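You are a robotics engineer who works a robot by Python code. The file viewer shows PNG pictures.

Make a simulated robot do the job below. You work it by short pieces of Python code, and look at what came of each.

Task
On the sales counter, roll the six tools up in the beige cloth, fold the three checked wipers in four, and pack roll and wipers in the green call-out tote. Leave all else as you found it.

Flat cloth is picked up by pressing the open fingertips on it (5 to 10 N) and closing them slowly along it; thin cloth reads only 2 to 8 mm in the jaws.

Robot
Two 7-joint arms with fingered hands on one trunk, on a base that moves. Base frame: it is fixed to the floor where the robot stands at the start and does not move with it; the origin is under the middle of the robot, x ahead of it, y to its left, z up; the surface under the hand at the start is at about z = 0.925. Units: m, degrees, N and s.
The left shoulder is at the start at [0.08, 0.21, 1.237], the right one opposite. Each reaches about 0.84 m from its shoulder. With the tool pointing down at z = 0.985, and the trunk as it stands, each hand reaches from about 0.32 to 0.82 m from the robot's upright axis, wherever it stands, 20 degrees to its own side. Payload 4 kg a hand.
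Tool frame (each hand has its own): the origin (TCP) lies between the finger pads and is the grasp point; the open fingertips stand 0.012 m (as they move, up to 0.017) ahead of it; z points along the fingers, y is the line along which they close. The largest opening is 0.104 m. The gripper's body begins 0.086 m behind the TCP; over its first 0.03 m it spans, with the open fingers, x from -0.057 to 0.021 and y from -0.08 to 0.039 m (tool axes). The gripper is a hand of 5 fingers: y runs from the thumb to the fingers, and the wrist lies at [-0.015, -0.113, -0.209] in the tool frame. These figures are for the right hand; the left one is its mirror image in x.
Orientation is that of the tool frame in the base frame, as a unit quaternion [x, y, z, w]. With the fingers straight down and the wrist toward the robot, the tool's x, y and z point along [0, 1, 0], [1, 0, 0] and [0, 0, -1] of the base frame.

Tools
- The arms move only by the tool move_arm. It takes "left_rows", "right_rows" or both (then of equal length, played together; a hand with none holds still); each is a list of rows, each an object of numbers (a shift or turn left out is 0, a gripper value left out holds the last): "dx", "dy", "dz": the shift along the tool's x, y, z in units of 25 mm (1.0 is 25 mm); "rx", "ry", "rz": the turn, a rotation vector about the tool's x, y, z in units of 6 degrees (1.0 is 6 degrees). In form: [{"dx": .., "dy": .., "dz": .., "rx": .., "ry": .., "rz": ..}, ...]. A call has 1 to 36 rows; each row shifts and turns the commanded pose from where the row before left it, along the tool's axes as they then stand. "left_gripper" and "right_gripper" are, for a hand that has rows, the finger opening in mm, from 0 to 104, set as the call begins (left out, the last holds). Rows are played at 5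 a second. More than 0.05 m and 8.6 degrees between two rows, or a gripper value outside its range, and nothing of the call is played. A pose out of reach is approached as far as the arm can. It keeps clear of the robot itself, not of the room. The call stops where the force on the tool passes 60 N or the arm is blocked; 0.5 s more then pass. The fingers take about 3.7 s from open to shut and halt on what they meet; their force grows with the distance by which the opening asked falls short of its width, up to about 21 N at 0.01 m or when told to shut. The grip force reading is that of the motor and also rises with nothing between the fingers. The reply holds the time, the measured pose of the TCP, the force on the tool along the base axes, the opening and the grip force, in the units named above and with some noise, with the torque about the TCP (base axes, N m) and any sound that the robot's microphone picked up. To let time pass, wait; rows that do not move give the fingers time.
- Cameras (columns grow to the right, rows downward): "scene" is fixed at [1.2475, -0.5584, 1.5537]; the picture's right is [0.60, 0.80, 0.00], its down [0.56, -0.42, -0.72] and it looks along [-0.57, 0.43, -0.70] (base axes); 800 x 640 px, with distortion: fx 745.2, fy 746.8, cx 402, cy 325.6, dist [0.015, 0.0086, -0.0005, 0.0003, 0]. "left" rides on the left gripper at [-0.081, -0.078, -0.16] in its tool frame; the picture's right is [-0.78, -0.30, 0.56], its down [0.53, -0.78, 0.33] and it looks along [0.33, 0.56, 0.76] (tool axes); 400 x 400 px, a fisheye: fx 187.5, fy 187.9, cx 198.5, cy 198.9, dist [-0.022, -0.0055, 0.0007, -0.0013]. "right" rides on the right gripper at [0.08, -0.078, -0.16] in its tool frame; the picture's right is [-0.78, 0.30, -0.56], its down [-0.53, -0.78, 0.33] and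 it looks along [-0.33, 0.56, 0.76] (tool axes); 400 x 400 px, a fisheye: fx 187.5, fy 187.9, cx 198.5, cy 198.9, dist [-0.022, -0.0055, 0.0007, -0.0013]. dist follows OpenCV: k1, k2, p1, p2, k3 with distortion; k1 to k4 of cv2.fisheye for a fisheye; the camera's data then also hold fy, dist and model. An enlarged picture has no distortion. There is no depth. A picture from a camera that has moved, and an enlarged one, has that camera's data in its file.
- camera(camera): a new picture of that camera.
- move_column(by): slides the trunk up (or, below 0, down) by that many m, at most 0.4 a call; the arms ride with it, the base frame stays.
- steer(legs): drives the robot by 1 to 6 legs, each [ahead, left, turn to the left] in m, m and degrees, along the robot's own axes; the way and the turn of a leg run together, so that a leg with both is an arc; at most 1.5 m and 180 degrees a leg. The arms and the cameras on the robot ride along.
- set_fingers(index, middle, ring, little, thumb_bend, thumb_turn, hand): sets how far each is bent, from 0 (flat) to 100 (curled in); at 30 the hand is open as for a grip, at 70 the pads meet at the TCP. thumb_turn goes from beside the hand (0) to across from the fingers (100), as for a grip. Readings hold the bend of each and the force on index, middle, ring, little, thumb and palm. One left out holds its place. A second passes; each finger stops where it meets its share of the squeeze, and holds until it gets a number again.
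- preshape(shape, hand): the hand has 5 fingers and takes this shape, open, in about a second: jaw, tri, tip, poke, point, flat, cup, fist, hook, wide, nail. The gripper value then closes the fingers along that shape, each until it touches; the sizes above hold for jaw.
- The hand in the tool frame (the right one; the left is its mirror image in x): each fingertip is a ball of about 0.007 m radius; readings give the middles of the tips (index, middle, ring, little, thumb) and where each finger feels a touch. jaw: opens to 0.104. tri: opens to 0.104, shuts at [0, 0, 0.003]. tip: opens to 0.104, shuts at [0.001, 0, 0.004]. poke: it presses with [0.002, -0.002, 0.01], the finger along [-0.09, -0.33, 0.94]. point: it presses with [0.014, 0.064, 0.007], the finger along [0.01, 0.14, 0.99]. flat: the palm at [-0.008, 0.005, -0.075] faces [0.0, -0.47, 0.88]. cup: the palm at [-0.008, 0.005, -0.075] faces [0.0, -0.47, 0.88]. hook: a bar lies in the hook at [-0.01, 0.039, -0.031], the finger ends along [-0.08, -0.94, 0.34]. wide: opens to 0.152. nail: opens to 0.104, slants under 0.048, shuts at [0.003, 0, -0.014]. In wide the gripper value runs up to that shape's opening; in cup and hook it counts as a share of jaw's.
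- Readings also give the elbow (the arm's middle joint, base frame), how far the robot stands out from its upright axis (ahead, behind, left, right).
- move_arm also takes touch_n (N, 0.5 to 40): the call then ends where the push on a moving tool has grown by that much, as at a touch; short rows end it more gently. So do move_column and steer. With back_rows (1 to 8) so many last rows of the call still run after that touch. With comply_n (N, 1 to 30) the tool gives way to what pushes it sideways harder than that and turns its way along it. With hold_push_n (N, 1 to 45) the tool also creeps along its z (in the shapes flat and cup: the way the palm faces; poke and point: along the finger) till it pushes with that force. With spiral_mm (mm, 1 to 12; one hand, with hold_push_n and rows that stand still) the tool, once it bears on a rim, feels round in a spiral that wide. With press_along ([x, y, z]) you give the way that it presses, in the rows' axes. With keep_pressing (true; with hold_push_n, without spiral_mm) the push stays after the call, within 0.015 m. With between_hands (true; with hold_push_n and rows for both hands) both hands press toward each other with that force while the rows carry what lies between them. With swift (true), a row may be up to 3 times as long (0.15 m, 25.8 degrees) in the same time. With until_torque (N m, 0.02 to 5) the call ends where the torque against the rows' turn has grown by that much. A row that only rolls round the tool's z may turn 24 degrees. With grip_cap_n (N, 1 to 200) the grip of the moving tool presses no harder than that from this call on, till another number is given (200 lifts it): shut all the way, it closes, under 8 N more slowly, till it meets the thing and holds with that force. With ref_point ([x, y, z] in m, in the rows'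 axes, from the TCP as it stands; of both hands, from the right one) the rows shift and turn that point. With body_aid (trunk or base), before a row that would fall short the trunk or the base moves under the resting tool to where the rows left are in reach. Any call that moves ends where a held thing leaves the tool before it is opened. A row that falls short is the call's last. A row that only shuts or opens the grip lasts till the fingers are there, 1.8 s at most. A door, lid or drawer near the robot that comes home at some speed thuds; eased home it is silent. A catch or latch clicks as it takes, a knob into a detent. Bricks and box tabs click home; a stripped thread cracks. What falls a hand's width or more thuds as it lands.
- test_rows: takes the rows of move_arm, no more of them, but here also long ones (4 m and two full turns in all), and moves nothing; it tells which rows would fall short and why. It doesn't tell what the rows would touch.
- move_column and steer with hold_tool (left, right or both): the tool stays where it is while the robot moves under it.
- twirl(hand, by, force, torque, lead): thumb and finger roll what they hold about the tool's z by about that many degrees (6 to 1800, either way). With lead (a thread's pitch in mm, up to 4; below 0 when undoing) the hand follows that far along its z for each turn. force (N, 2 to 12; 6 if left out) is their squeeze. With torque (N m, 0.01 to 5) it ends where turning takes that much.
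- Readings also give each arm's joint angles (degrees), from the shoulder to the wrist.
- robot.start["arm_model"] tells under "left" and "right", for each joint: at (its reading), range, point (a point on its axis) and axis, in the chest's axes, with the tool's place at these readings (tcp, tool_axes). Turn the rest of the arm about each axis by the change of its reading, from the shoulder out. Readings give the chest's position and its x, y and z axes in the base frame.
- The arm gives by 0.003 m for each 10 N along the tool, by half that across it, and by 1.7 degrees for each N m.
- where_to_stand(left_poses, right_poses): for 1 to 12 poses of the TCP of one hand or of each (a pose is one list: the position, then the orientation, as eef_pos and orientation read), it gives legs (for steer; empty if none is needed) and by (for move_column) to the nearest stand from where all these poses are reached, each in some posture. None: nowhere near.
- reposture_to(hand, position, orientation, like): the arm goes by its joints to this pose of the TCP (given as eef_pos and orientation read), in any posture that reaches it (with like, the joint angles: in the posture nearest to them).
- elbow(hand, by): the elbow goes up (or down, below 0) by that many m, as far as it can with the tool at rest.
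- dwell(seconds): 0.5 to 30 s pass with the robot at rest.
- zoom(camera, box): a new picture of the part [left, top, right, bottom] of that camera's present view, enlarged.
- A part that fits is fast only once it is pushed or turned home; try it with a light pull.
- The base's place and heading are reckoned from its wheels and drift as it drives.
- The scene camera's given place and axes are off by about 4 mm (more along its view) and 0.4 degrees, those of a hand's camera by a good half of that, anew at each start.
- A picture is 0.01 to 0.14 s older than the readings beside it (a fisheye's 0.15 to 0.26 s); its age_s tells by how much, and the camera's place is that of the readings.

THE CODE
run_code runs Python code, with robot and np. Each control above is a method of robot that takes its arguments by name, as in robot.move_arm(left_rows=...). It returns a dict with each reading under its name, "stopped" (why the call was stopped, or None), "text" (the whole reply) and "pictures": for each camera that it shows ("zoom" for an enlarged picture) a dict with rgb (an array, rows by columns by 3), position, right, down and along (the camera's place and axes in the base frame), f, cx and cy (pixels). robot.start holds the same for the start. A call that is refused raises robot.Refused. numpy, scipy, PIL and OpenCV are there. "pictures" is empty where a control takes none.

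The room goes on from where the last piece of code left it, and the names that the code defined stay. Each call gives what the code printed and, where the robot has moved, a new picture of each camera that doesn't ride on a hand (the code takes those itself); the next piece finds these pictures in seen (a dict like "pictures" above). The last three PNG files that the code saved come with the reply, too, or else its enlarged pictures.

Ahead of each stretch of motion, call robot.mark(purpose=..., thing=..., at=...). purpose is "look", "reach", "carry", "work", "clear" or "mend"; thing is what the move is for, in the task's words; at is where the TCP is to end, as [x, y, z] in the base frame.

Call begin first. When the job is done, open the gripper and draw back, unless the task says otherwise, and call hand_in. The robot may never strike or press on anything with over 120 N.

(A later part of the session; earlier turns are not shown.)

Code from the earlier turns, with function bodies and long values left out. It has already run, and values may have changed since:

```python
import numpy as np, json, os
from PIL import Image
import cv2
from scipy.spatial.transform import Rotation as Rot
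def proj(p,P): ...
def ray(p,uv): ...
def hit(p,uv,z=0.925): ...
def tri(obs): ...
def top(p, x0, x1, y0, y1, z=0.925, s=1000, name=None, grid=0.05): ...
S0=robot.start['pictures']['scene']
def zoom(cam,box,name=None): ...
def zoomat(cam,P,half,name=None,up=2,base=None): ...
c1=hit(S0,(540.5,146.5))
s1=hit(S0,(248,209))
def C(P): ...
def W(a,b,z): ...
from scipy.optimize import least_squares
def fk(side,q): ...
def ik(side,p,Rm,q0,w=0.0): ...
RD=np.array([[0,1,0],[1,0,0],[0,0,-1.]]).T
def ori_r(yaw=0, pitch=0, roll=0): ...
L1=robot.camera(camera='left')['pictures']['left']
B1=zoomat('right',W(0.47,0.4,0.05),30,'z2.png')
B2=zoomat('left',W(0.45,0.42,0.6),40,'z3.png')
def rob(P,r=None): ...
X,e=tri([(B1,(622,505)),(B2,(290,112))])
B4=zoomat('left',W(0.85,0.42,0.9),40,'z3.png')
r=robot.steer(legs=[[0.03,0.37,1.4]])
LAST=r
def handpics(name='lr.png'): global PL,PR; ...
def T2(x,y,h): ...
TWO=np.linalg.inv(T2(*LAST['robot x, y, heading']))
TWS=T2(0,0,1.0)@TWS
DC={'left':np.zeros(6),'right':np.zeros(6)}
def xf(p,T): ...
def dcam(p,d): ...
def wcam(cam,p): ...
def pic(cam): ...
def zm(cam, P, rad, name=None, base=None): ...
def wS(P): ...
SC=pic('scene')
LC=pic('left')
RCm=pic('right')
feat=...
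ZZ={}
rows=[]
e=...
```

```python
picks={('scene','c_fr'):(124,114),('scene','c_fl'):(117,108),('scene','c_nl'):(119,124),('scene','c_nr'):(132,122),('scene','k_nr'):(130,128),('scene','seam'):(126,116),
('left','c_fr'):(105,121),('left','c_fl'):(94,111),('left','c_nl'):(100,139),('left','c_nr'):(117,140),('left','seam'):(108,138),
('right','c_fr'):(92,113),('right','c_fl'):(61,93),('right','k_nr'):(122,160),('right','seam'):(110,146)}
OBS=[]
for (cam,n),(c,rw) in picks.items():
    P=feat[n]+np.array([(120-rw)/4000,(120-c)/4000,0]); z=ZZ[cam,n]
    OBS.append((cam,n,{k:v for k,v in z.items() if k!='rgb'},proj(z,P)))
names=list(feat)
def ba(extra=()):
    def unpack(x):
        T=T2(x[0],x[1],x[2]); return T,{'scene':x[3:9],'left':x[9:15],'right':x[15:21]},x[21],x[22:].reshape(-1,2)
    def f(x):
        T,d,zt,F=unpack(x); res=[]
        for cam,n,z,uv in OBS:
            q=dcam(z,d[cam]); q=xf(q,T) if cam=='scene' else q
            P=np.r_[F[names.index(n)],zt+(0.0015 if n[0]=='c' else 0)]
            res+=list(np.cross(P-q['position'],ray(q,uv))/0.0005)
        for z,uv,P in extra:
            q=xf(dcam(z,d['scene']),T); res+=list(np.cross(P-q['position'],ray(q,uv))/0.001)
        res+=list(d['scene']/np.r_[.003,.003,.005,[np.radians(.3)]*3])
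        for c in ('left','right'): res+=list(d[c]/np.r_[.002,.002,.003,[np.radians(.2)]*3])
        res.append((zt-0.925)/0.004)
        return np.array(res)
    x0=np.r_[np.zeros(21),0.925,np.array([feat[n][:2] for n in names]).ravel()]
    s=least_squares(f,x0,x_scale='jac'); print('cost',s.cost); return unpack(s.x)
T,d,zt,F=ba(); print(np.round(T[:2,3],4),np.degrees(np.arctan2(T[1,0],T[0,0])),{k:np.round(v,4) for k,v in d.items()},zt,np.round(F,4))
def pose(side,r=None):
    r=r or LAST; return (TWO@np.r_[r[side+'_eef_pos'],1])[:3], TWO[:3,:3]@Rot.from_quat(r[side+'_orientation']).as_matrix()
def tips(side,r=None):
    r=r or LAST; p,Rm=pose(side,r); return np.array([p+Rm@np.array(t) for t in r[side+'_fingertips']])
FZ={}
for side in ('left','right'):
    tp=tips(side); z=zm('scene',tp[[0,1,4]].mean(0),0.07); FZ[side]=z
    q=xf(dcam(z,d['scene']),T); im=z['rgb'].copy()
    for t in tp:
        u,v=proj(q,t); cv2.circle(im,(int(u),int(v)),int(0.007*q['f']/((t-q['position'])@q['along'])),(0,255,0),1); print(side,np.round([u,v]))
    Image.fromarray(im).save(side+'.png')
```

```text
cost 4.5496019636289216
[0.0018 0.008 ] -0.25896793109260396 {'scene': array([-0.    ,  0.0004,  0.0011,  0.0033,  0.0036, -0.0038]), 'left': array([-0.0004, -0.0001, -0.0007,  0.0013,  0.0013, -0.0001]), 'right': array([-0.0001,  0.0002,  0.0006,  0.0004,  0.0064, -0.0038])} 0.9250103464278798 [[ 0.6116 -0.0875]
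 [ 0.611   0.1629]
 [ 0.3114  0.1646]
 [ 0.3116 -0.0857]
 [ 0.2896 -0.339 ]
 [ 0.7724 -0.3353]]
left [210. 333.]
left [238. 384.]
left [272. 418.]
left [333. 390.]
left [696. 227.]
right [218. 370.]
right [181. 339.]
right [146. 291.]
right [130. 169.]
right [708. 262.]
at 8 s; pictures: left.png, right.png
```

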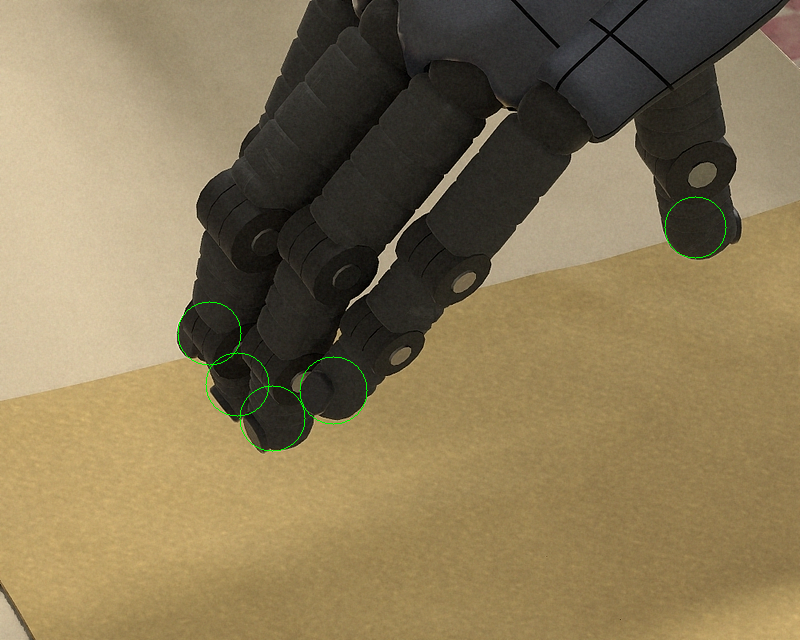

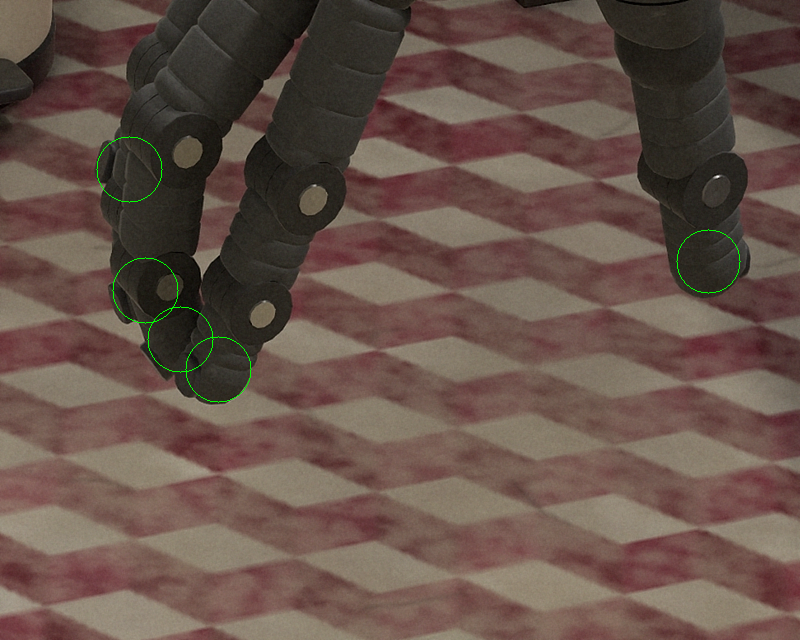

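```python
TWS0=TWS.copy(); DS=d['scene'].copy(); TWS=T@TWS0; DC={'left':d['left'].copy(),'right':d['right'].copy()}
def wcam(cam,p):
    return xf(dcam(p,DS),TWS) if cam=='scene' else dcam(xf(p,TWO),DC[cam])
ZT=0.925
SC=pic('scene'); LC=pic('left'); RCm=pic('right')
top(SC,0.25,1.1,-0.4,0.6,s=1000,name='t_s.png')
Q1=zm('scene',[0.69,0.07,0.95],0.13,'z1.png')
Q2=zm('left',[0.69,0.02,0.95],0.11,'z2.png')
```

```text
at 8 s; pictures: t_s.png, z1.png, z2.png
```

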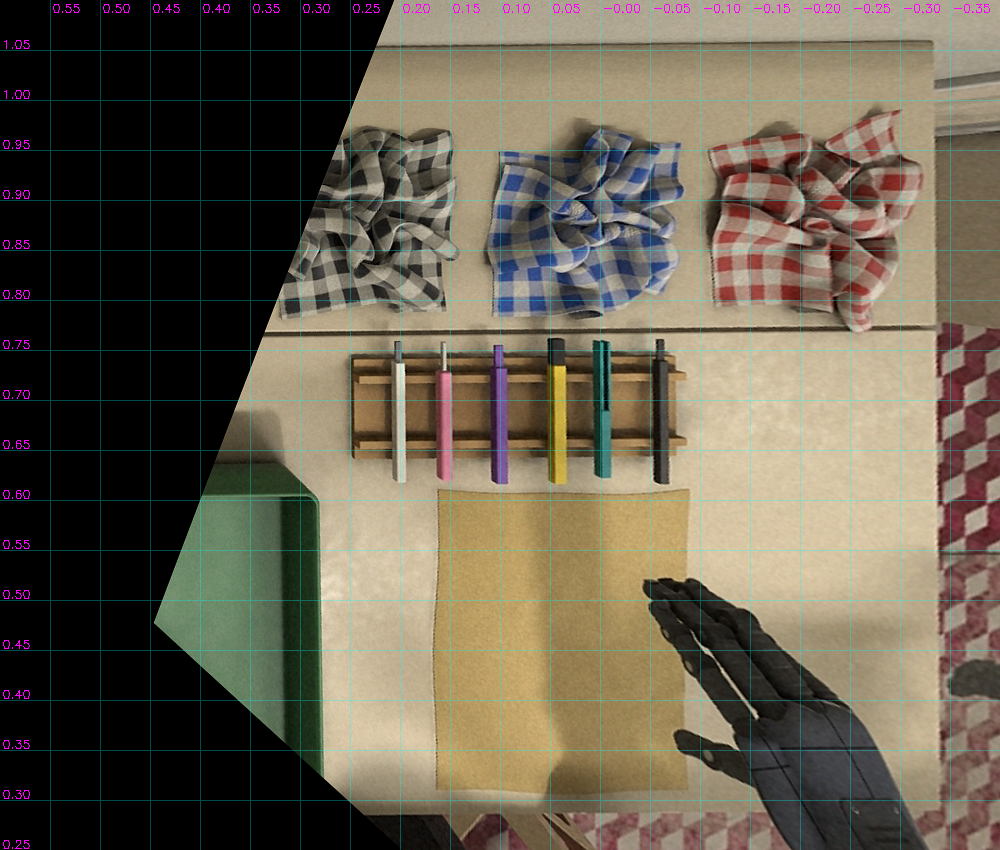

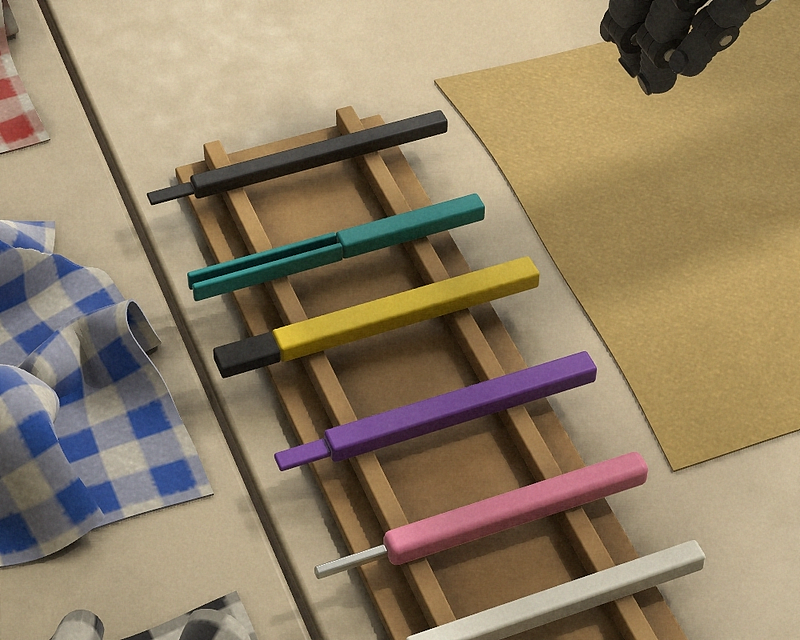

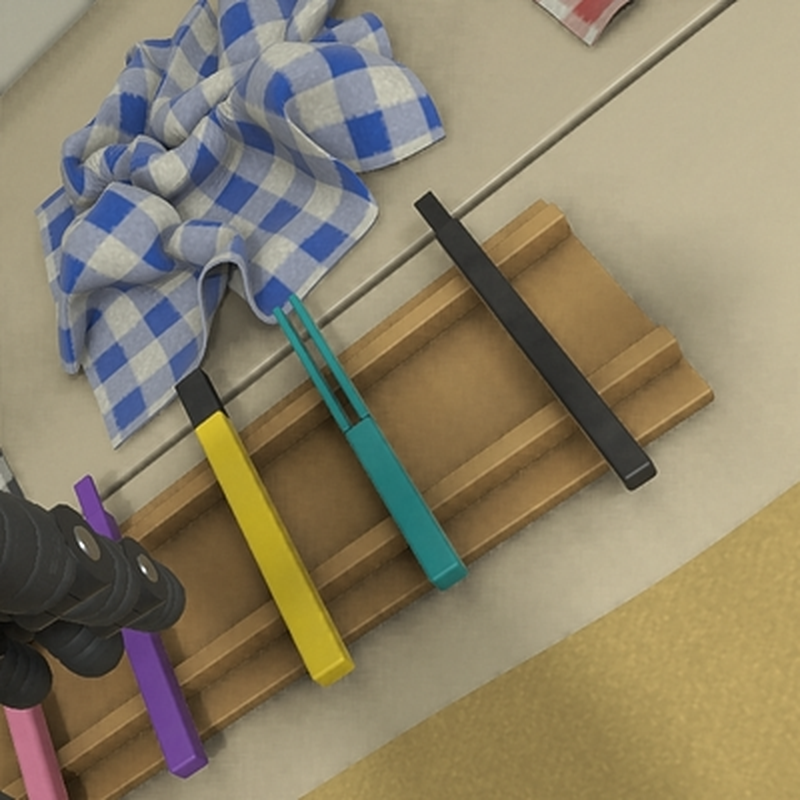

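```python
np.set_printoptions(precision=4,suppress=True,linewidth=160)
for n,a,b in [('yellow neck top',(276,337),(208,419)),('yellow end top',(535,267),(334,668)),('teal end top',(481,201),(449,571)),('teal neck',(339,239),(356,424)),('black end',(444,116),(639,471)),('black tip',(150,197),(422,197)),('purple end',(592,360),(188,759)),('rail near end top',(344,109),(668,332)),('rail far end top',(212,144),(556,212)),('plate corner',(381,116),(713,393))]:
    X,e=tri([(Q1,a),(Q2,b)]); print(n,X,np.round(e,4))
Q3=zm('scene',[0.69,0.08,0.95],0.18)
im=top(Q3,0.60,0.79,-0.08,0.27,z=0.951,s=4000,name='t_s.png',grid=0.02)
```

```text
yellow neck top [0.7402 0.0613 0.9505] [0. 0.]
yellow end top [0.6265 0.0601 0.948 ] [0.0009 0.0009]
teal end top [0.6324 0.0165 0.9488] [0.0007 0.0007]
teal neck [0.6976 0.0179 0.9501] [0.0002 0.0002]
black end [ 0.6262 -0.04    0.9484] [0.0003 0.0003]
black tip [ 0.7644 -0.0384  0.9469] [0.0003 0.0003]
purple end [0.627  0.1156 0.9488] [0.0013 0.0013]
rail near end top [ 0.664  -0.0687  0.9409] [0.0004 0.0004]
rail far end top [ 0.7275 -0.0675  0.9408] [0.0001 0.0001]
plate corner [ 0.6456 -0.0691  0.9301] [0.0002 0.0002]
at 8 s; pictures: t_s.png
```

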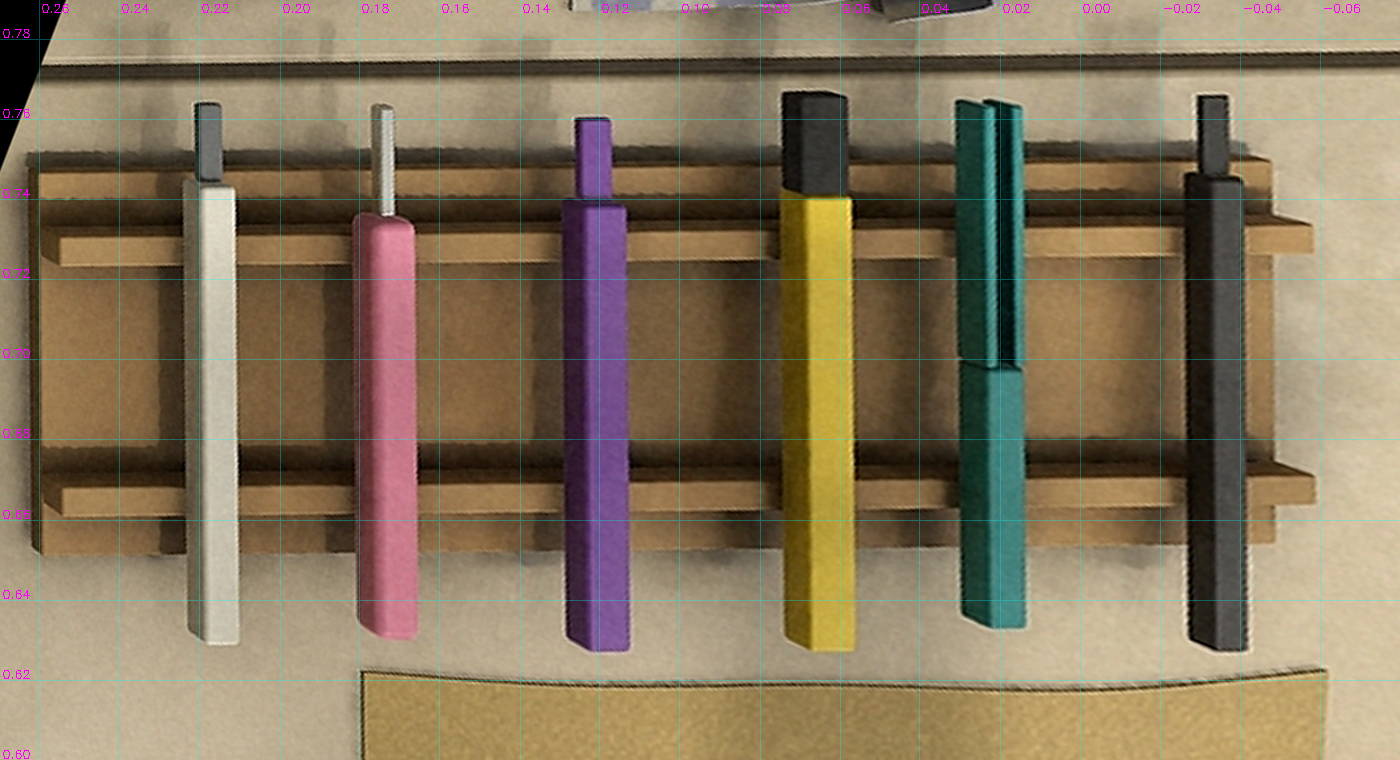

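```python
from scipy.interpolate import PchipInterpolator
def ypr(Rm):
    e=Rot.from_matrix(Rm@RD.T).as_euler('ZYX',degrees=True); return np.array([e[0],-e[1],e[2]])
def p6(side,r=None):
    p,Rm=pose(side,r); return np.r_[p,ypr(Rm)]
CMD={s:p6(s) for s in ('left','right')}
def cost(K,v,w):
    K=np.asarray(K); out=[0]
    for a,b in zip(K[:-1],K[1:]):
        ang=np.degrees(Rot.from_matrix(ori_r(*a[3:]).T@ori_r(*b[3:])).magnitude())
        out.append(max(np.linalg.norm(b[:3]-a[:3])/v,ang/w,1e-6))
    return np.cumsum(out)
def ease(n,a=0.22):
    t=np.linspace(0,1,2001); v=np.minimum(1,np.minimum(t/a+0.12,(1-t)/a+0.12)); s=np.r_[0,np.cumsum((v[1:]+v[:-1])/2)]; s/=s[-1]
    return np.interp(np.linspace(0,1,n+1),t,s)
def plan(keys,v=0.036,w=6.3,n=None,start=None):
    # keys: {side:[6-vectors]}; equal counts are timed together
    K={s:np.array([(start or CMD)[s]]+[np.asarray(k,float) for k in ks]) for s,ks in keys.items()}
    cs={s:cost(k,v,w) for s,k in K.items()}
    if len({len(k) for k in K.values()})==1:
        c=np.r_[0,np.cumsum(np.max([np.diff(x) for x in cs.values()],0))]; cs={s:c for s in cs}
    tot=max(c[-1] for c in cs.values())
    n=n or max(2,int(np.ceil(tot*1.22)))
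    while True:
        out={s:PchipInterpolator(cs[s]/cs[s][-1],K[s])(ease(n)) for s in K}
        if all(np.diff(cost(o,0.049,8.4)).max()<=1 for o in out.values()): return out
        n+=1
def torows(Q):
    rows=[]
    for a,b in zip(Q[:-1],Q[1:]):
        Ra,Rb=ori_r(*a[3:]),ori_r(*b[3:]); dd=Ra.T@(b[:3]-a[:3])/0.025; rr=np.degrees(Rot.from_matrix(Ra.T@Rb).as_rotvec())/6
        rows.append({k:round(float(x),4) for k,x in zip(['dx','dy','dz','rx','ry','rz'],np.r_[dd,rr])})
    return rows
def test(paths):
    r=robot.test_rows(**{s+'_rows':torows(Q) for s,Q in paths.items()}); print(r['text']); return r
def show(sides=('left','right')):
    r=LAST
    if r['stopped']: print('STOPPED',r['stopped'])
    for s in sides:
        print(s,p6(s),'err mm',np.round((p6(s)-CMD[s])[:3]*1000,1),'F',r[s+'_contact_force'],'open',r[s+'_opening'],'grip',r[s+'_gripper_force'],'ff',r[s+'_finger forces'],'elbow',np.round((TWO@np.r_[r[s+'_elbow'],1])[:3],3),'q',r[s+'_joint angles'])
    known=('time_s','left_','right_','trunk','robot x','stands','chest')
    for l in r['text'].split('\n'):
        if not l.startswith(known) or 'touch' in l: print('  |',l)
def play(paths,grip=None,hold=0,quiet=False,**kw):
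    global LAST
    paths={s:np.vstack([Q]+[Q[-1:]]*hold) for s,Q in paths.items()}
    n=len(next(iter(paths.values())))-1; i=0
    while i<n:
        m=min(36,n-i)
        a={s+'_rows':torows(Q[i:i+m+1]) for s,Q in paths.items()}
        if grip and i==0:
            for s,g in grip.items(): a[s+'_gripper']=g
        LAST=robot.move_arm(**a,**kw); i+=m
        if LAST['stopped']: break
    for s,Q in paths.items():
        CMD[s]=Q[-1].copy()
        if LAST['stopped'] or np.linalg.norm(p6(s)[:3]-CMD[s][:3])>0.008: CMD[s]=p6(s); print('resync',s,'wanted',Q[-1])
    if not quiet: show(list(paths))
    return LAST
def go(keys,grip=None,v=0.036,w=6.3,n=None,hold=0,quiet=False,**kw):
    return play(plan(keys,v,w,n),grip,hold,quiet,**kw)
def still(sides,n): return {s:np.array([CMD[s]]*(n+1)) for s in sides}
def mark(purpose,thing,P):
    robot.mark(purpose=purpose,thing=thing,at=[round(float(x),4) for x in (np.linalg.inv(TWO)@np.r_[np.asarray(P)[:3],1])[:3]])
print(CMD)
for roll in (5,8,11):
    print(roll); test(plan({'left':[[0.684,0.013,1.0,-90,0,roll],[0.684,0.013,0.942,-90,0,roll]]}))
    test(plan({'left':[[0.684,0.166,1.0,-90,0,roll],[0.684,0.166,0.942,-90,0,roll]]}))
```

```text
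{'left': array([ 0.5367,  0.0615,  1.0674, -0.074 , -0.1287,  0.0985]), 'right': array([ 0.3854, -0.3577,  1.0365,  0.0397, -0.2423,  0.0836])}
5
left hand would fall short: row 19, 23 (row 19: joint 4 at its end (1 is at the shoulder); short by 0.006 m and 1.0 degrees; no clear posture reaches the last pose from here; it does with the base 0.1 m ahead and 0.0 to the left; it does with the tool turned by [-26.0, -15.0, 2.0] degrees about the base axes; with body_aid the robot looks for a place from which the rows are in reach)
left fingertips at the last pose, as now bent (base frame): [[0.735, -0.174, 0.939], [0.73, -0.19, 0.94], [0.724, -0.206, 0.946], [0.724, -0.22, 0.966], [0.847, -0.211, 0.941]]
left hand would fall short: row 20, 23 (row 20: joint 4 at its end (1 is at the shoulder); short by 0.008 m and 1.0 degrees; no clear posture reaches the last pose from here; it does with the base 0.1 m ahead and 0.0 to the left; it does with the tool turned by [-26.0, -15.0, 2.0] degrees about the base axes; with body_aid the robot looks for a place from which the rows are in reach)
left fingertips at the last pose, as now bent (base frame): [[0.883, -0.214, 0.939], [0.877, -0.23, 0.94], [0.872, -0.246, 0.945], [0.872, -0.26, 0.965], [0.994, -0.25, 0.941]]
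8
every row is in reach
left fingertips at the last pose, as now bent (base frame): [[0.735, -0.174, 0.939], [0.73, -0.19, 0.94], [0.724, -0.206, 0.947], [0.724, -0.218, 0.968], [0.846, -0.21, 0.941]]
every row is in reach
left fingertips at the last pose, as now bent (base frame): [[0.883, -0.214, 0.939], [0.877, -0.23, 0.94], [0.872, -0.246, 0.947], [0.872, -0.258, 0.967], [0.994, -0.25, 0.94]]
11
every row is in reach
left fingertips at the last pose, as now bent (base frame): [[0.735, -0.175, 0.939], [0.73, -0.191, 0.941], [0.725, -0.206, 0.949], [0.725, -0.217, 0.97], [0.847, -0.211, 0.941]]
every row is in reach
left fingertips at the last pose, as now bent (base frame): [[0.883, -0.215, 0.939], [0.878, -0.231, 0.941], [0.872, -0.246, 0.948], [0.872, -0.257, 0.969], [0.994, -0.251, 0.94]]
at 8 s; pictures: scene
```

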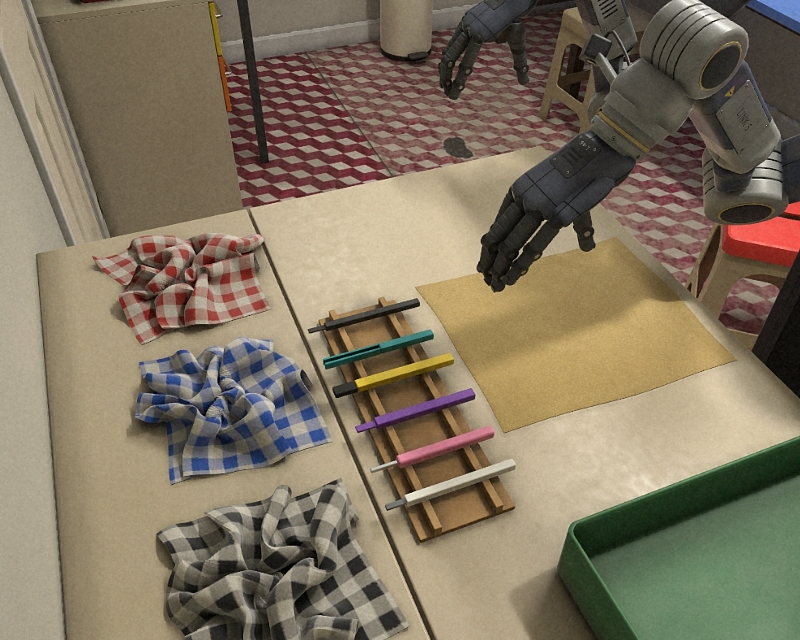

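```python
mark('reach','the six tools (black, teal, yellow)',[0.688,0.014,0.944])
LAST=robot.preshape(shape='wide',hand='left')
print(LAST['left_fingertips'],LAST['left_opening'],LAST['left_bend'])
go({'left':[[0.66,0.02,1.01,-75,0,7],[0.688,0.014,0.968,-90,0,9]]},grip={'left':128})
print(LAST['left_fingertips'],LAST['left_bend']); print(tips('left'))
zm('scene',[0.69,0.02,0.96],0.1,'z1.png'); zm('left',[0.69,0.014,0.95],0.09,'z2.png');
```

```text
[[-0.0061, 0.0818, -0.0131], [0.0103, 0.0827, -0.0128], [0.0284, 0.0785, -0.0138], [0.0449, 0.0743, -0.0342], [0.0015, -0.0827, -0.0135]] 0.1511 [15.0, 17.0, 17.0, 4.0, 0.0, 100.0]
left [  0.6894   0.0138   0.9683 -90.0477  -0.1203   8.9005] err mm [ 1.4 -0.2  0.3] F [1.0, 1.2, 0.1] open 0.1274 grip 0.1 ff [0.0, 0.1, 0.1, 0.1, 0.0, 0.1] elbow [0.368 0.145 1.177] q [-9.9, 81.6, 37.6, 7.4, -0.1, -77.4, -92.6]
  | left joints allow a turn about the tool's z of: [0.0, -150.0]
[[-0.0057, 0.071, -0.0055], [0.0107, 0.0726, -0.0025], [0.0277, 0.0708, -0.0067], [0.0436, 0.0678, -0.0277], [0.0007, -0.0719, -0.0053]] [23.0, 23.0, 22.0, 14.0, 0.0, 100.0]
[[ 0.6829 -0.0572  0.9727]
 [ 0.6995 -0.0588  0.9723]
 [ 0.7157 -0.0571  0.9791]
 [ 0.7281 -0.0541  1.0023]
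 [ 0.6893  0.0857  0.9738]]
at 14 s; pictures: scene, z1.png, z2.png
```

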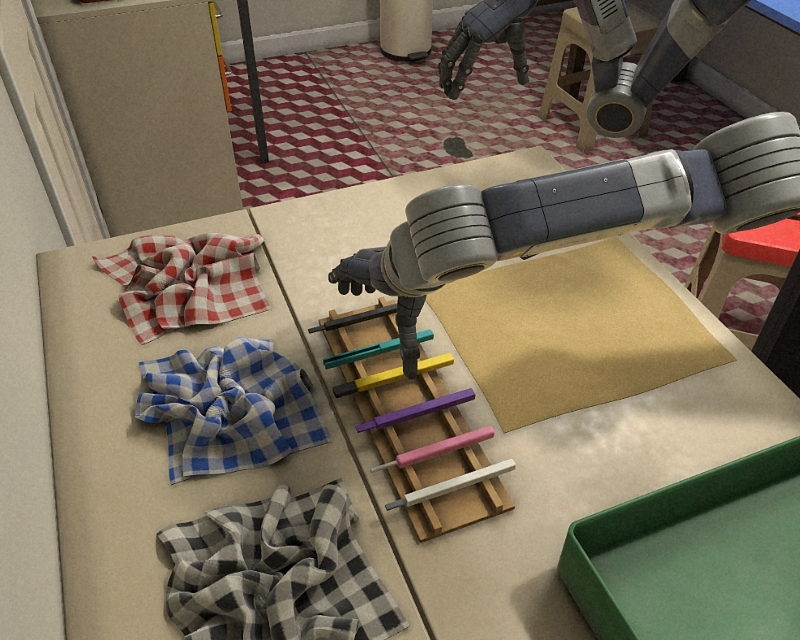

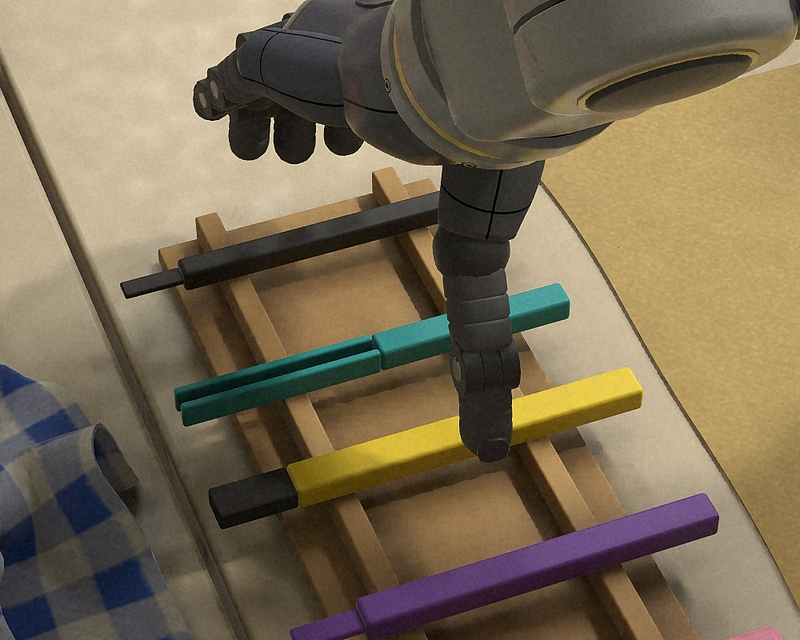

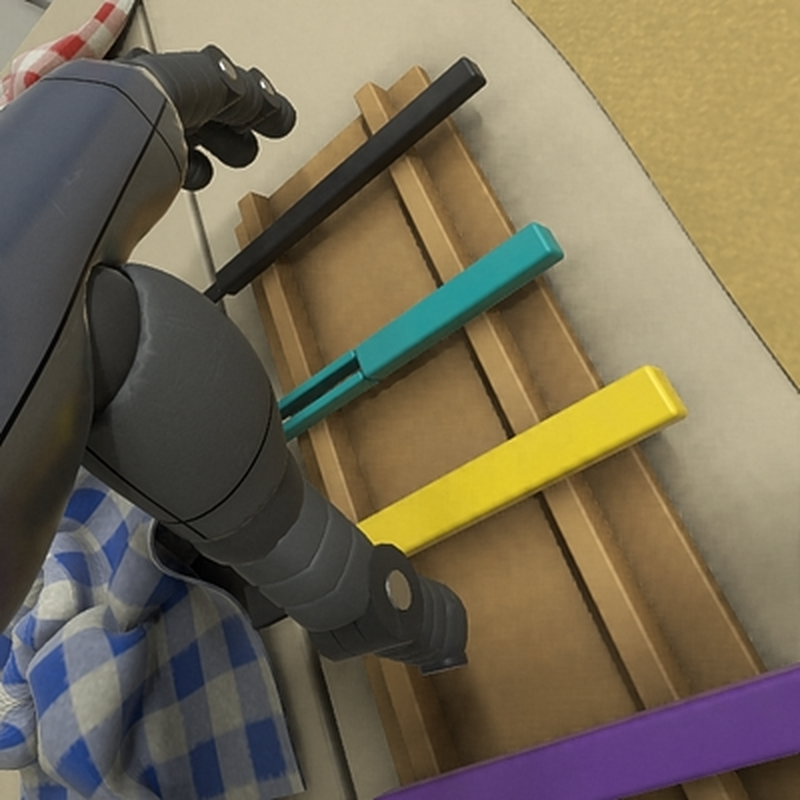

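```python
go({'left':[[0.687,0.014,0.9395,-90,0,10]]},v=0.012)
print(tips('left'))
mark('work','the six tools (gather black, teal, yellow)',[0.687,0.05,0.951])
n=16; t=np.arange(n+1)
Q=np.array([CMD['left']]*(n+1))
Q[:,1]=np.interp(t,[0,13,16],[0.014,0.050,0.051])
Q[:,2]=np.interp(t,[0,5,11,16],[0.9395,0.946,0.9505,0.951])
play({'left':Q},grip={'left':40},grip_cap_n=8)
print(LAST['left_fingertips']); print(tips('left'))
zm('scene',[0.69,0.04,0.96],0.1,'z1.png'); zm('left',[0.69,0.05,0.95],0.09,'z2.png');
```

```text
left [  0.6884   0.0135   0.9392 -90.0156   0.3288   9.8627] err mm [ 1.4 -0.5 -0.3] F [-0.6, 2.2, -0.5] open 0.1274 grip 0.2 ff [0.0, 0.0, 0.0, 0.1, 0.1, 0.0] elbow [0.364 0.144 1.159] q [-10.4, 78.0, 37.9, 9.0, 0.7, -75.0, -95.2]
  | left joints allow a turn about the tool's z of: [0.0, -150.0]
[[ 0.6818 -0.0575  0.944 ]
 [ 0.6984 -0.0591  0.9439]
 [ 0.7145 -0.0573  0.951 ]
 [ 0.7265 -0.0541  0.9743]
 [ 0.6882  0.0854  0.9441]]
left [  0.6864   0.0519   0.9522 -90.0142   0.3075  10.0228] err mm [-0.6  0.9  1.2] F [-1.0, 1.5, 0.0] open 0.0414 grip 0.0 ff [0.0, 0.1, 0.0, 0.0, 0.0, 0.0] elbow [0.362 0.149 1.149] q [-9.1, 76.0, 37.9, 17.0, 1.3, -82.3, -97.3]
  | left joints allow a turn about the tool's z of: [0.0, -170.0]
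[[-0.0056, 0.0267, 0.0042], [0.01, 0.0275, 0.0045], [0.0267, 0.0279, 0.0007], [0.0427, 0.0287, -0.0117], [0.0, -0.0281, 0.0027]]
[[0.6816 0.0252 0.9472]
 [0.697  0.0244 0.9497]
 [0.7128 0.024  0.9563]
 [0.7264 0.0233 0.9713]
 [0.6869 0.08   0.9494]]
at 19 s; pictures: scene, z1.png, z2.png
```

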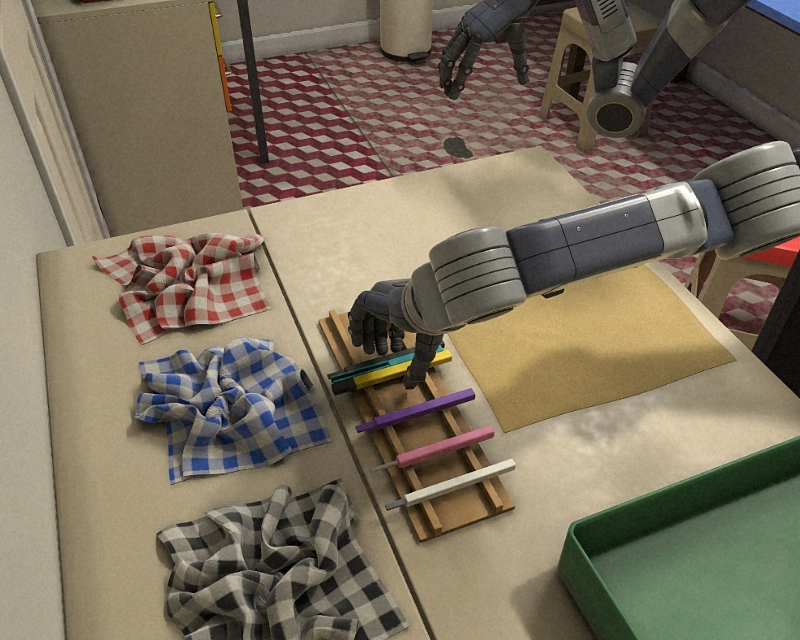

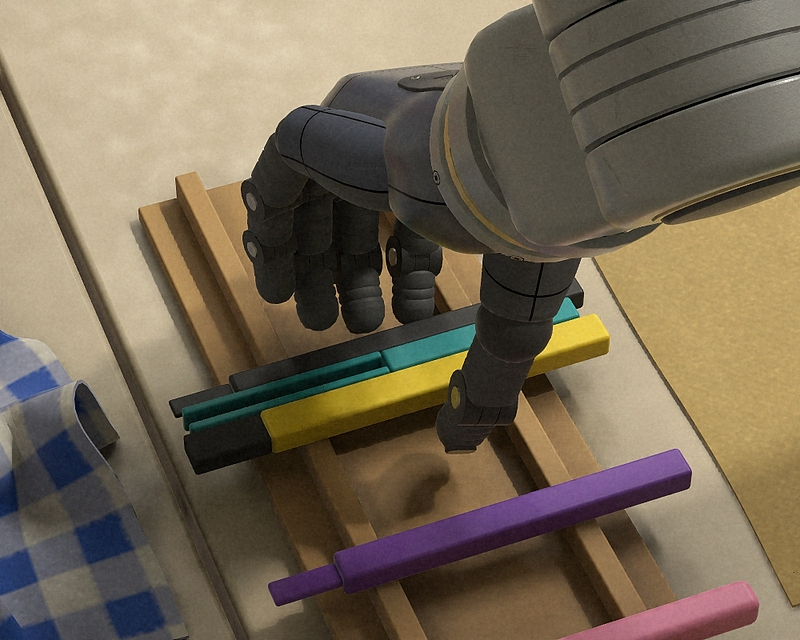

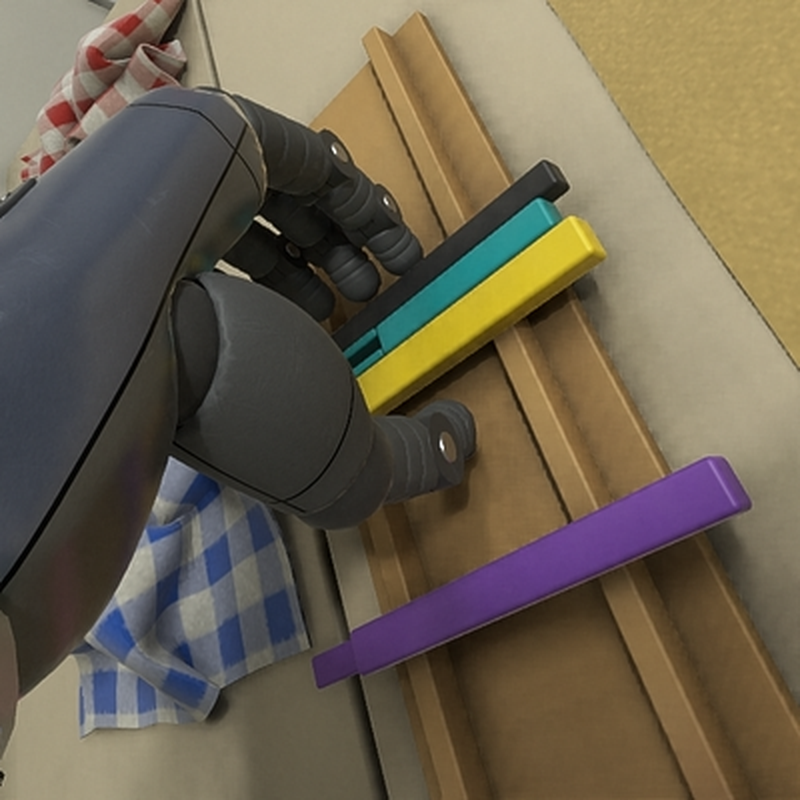

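```python
mark('reach','the six tools (black, teal, yellow)',[0.690,0.052,0.9475])
go({'left':[[0.690,0.0515,0.9472,-90,0,10]]},n=2,hold=6,grip={'left':0},grip_cap_n=8)
print(tips('left'))
zm('left',[0.69,0.05,0.95],0.07,'z2.png');
```

```text
left [  0.6886   0.0529   0.9486 -90.0156   0.3288   9.8627] err mm [-1.4  1.4  1.4] F [-1.0, 1.3, 2.3] open 0.0282 grip 7.8 ff [4.0, 1.2, 1.3, 0.0, 6.6, 0.1] elbow [0.364 0.154 1.152] q [-8.3, 76.6, 37.8, 14.6, 1.3, -80.8, -97.6]
  | left_touch: [[-0.0064, 0.0166, 0.0049], [0.0098, 0.0152, 0.0026], [0.0263, 0.0143, 0.0046], -, [-0.0005, -0.0157, 0.0029]]
  | left joints allow a turn about the tool's z of: [0.0, -160.0]
[[0.6839 0.0313 0.9441]
 [0.6998 0.0321 0.9465]
 [0.7164 0.0348 0.9533]
 [0.7289 0.0338 0.9671]
 [0.6886 0.074  0.9458]]
at 21 s; pictures: scene, z2.png
```

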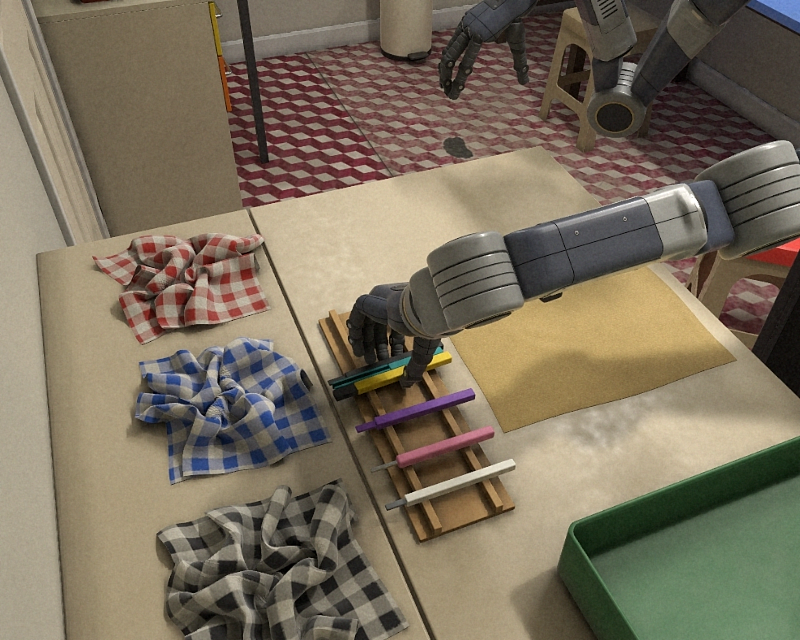

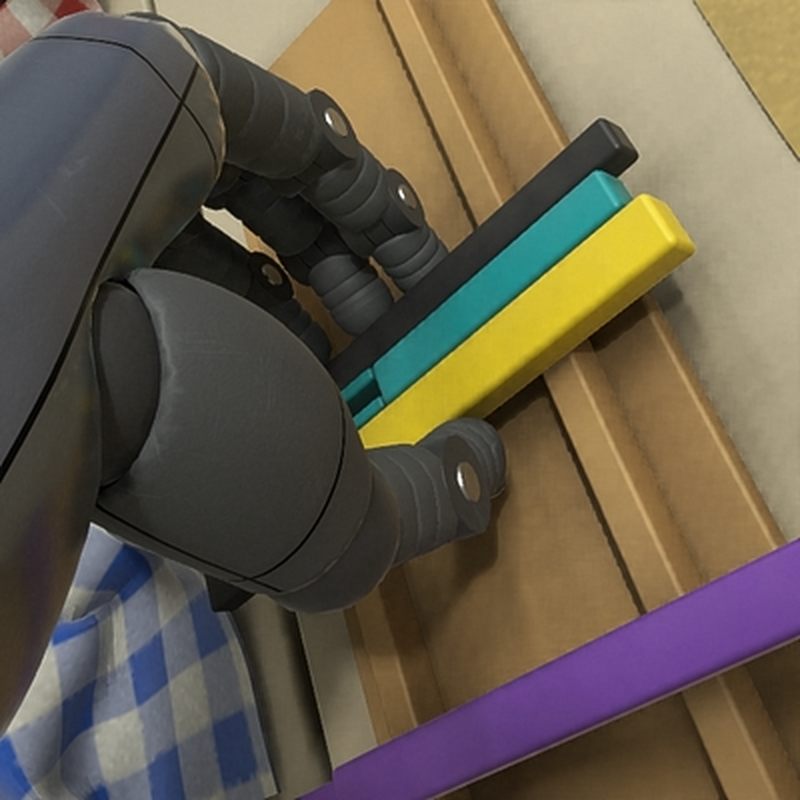

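```python
mark('carry','the six tools (black, teal, yellow)',[0.505,0.03,0.936])
go({'left':[[0.687,0.0515,0.965,-90,0,10],[0.65,0.048,0.978,-80,0,10],[0.53,0.033,0.97,-12,0,10],[0.505,0.03,0.95,0,0,10]]},v=0.025)
print(tips('left'))
Y1=zm('scene',[0.505,0.04,0.945],0.1,'z1.png'); Y2=zm('left',[0.505,0.03,0.945],0.09,'z2.png');
```

```text
left [0.5042 0.0311 0.9505 0.2027 0.2301 9.7493] err mm [-0.8  1.1  0.5] F [-0.6, 0.2, -0.9] open 0.0282 grip 8.3 ff [4.7, 1.8, 0.5, 0.1, 6.5, 0.0] elbow [0.138 0.04  0.995] q [-66.2, 38.6, 47.1, 95.7, -45.2, -83.8, 3.0]
  | left_touch: [[-0.0047, 0.016, 0.0039], [0.0107, 0.0158, 0.0041], [0.0258, 0.0143, 0.0073], -, [-0.0009, -0.0141, 0.0029]]
  | left joints allow a turn about the tool's z of: [90.0, -130.0]
[[0.5258 0.0265 0.9459]
 [0.525  0.0424 0.9484]
 [0.5199 0.0589 0.9543]
 [0.5232 0.0716 0.9689]
 [0.4831 0.031  0.9478]]
at 27 s; pictures: scene, z1.png, z2.png
```

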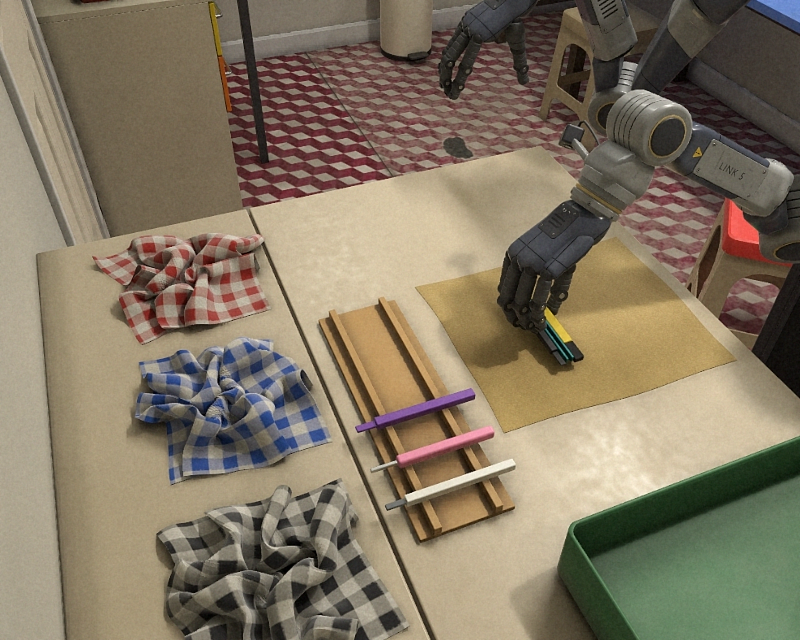

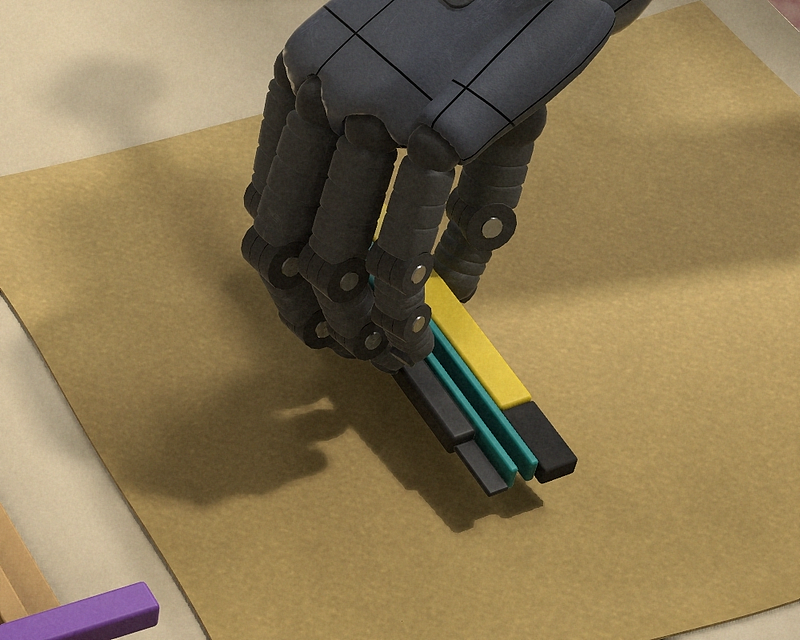

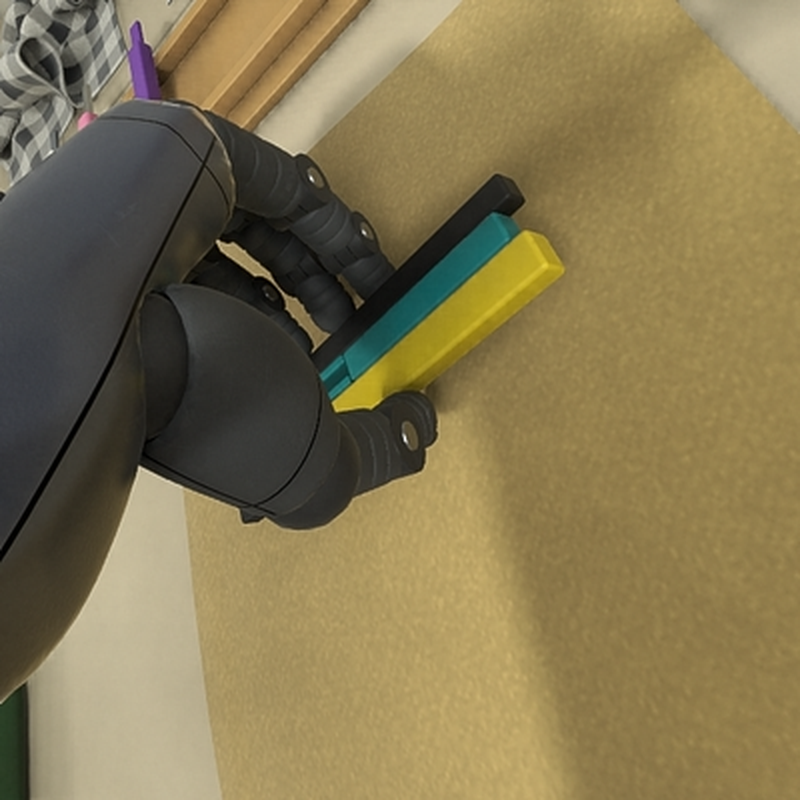

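```python
go({'left':[[0.505,0.03,0.9378,0,0,12]]},v=0.008)
mark('clear','the six tools (black, teal, yellow)',[0.505,0.03,0.96])
play(still(['left'],2),grip={'left':44},quiet=True)
mark('reach','the six tools (purple, pink, white)',[0.687,0.167,0.94])
go({'left':[[0.507,0.032,0.962,0,0,12],[0.56,0.09,0.995,-35,0,11],[0.675,0.16,0.99,-85,0,10],[0.687,0.167,0.965,-90,0,10]]},grip={'left':126})
print(tips('left'))
Y1=zm('scene',[0.505,0.04,0.935],0.1,'z1.png'); Y2=zm('left',[0.69,0.167,0.95],0.09,'z2.png');
```

```text
left [ 0.5034  0.0312  0.939   0.1997 -0.0685 12.0332] err mm [-1.6  1.2  1.2] F [-0.5, -0.3, 1.3] open 0.0282 grip 8.0 ff [5.1, 1.5, 0.5, 0.1, 6.6, 0.0] elbow [0.135 0.045 0.991] q [-66.6, 37.5, 46.6, 93.9, -46.6, -83.0, 4.4]
  | left_touch: [[-0.0069, 0.0159, 0.0042], [0.0102, 0.015, 0.0034], [0.0256, 0.0141, 0.0075], -, [-0.0015, -0.0143, 0.0026]]
  | left joints allow a turn about the tool's z of: [170.0, -120.0]
left [  0.6861   0.1689   0.966  -90.2429   0.0348  10.0752] err mm [-0.9  1.9  1. ] F [-1.6, 1.2, 0.3] open 0.1254 grip 0.1 ff [0.1, 0.0, 0.0, 0.1, 0.0, 0.1] elbow [0.371 0.207 1.159] q [2.4, 77.9, 39.6, 15.9, -0.2, -89.7, -106.0]
  | left joints allow a turn about the tool's z of: [0.0, -190.0]
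[[0.6786 0.0994 0.9694]
 [0.6965 0.0991 0.9694]
 [0.7123 0.0989 0.9769]
 [0.7237 0.102  0.9993]
 [0.6855 0.2393 0.9697]]
at 36 s; pictures: scene, z1.png, z2.png
```

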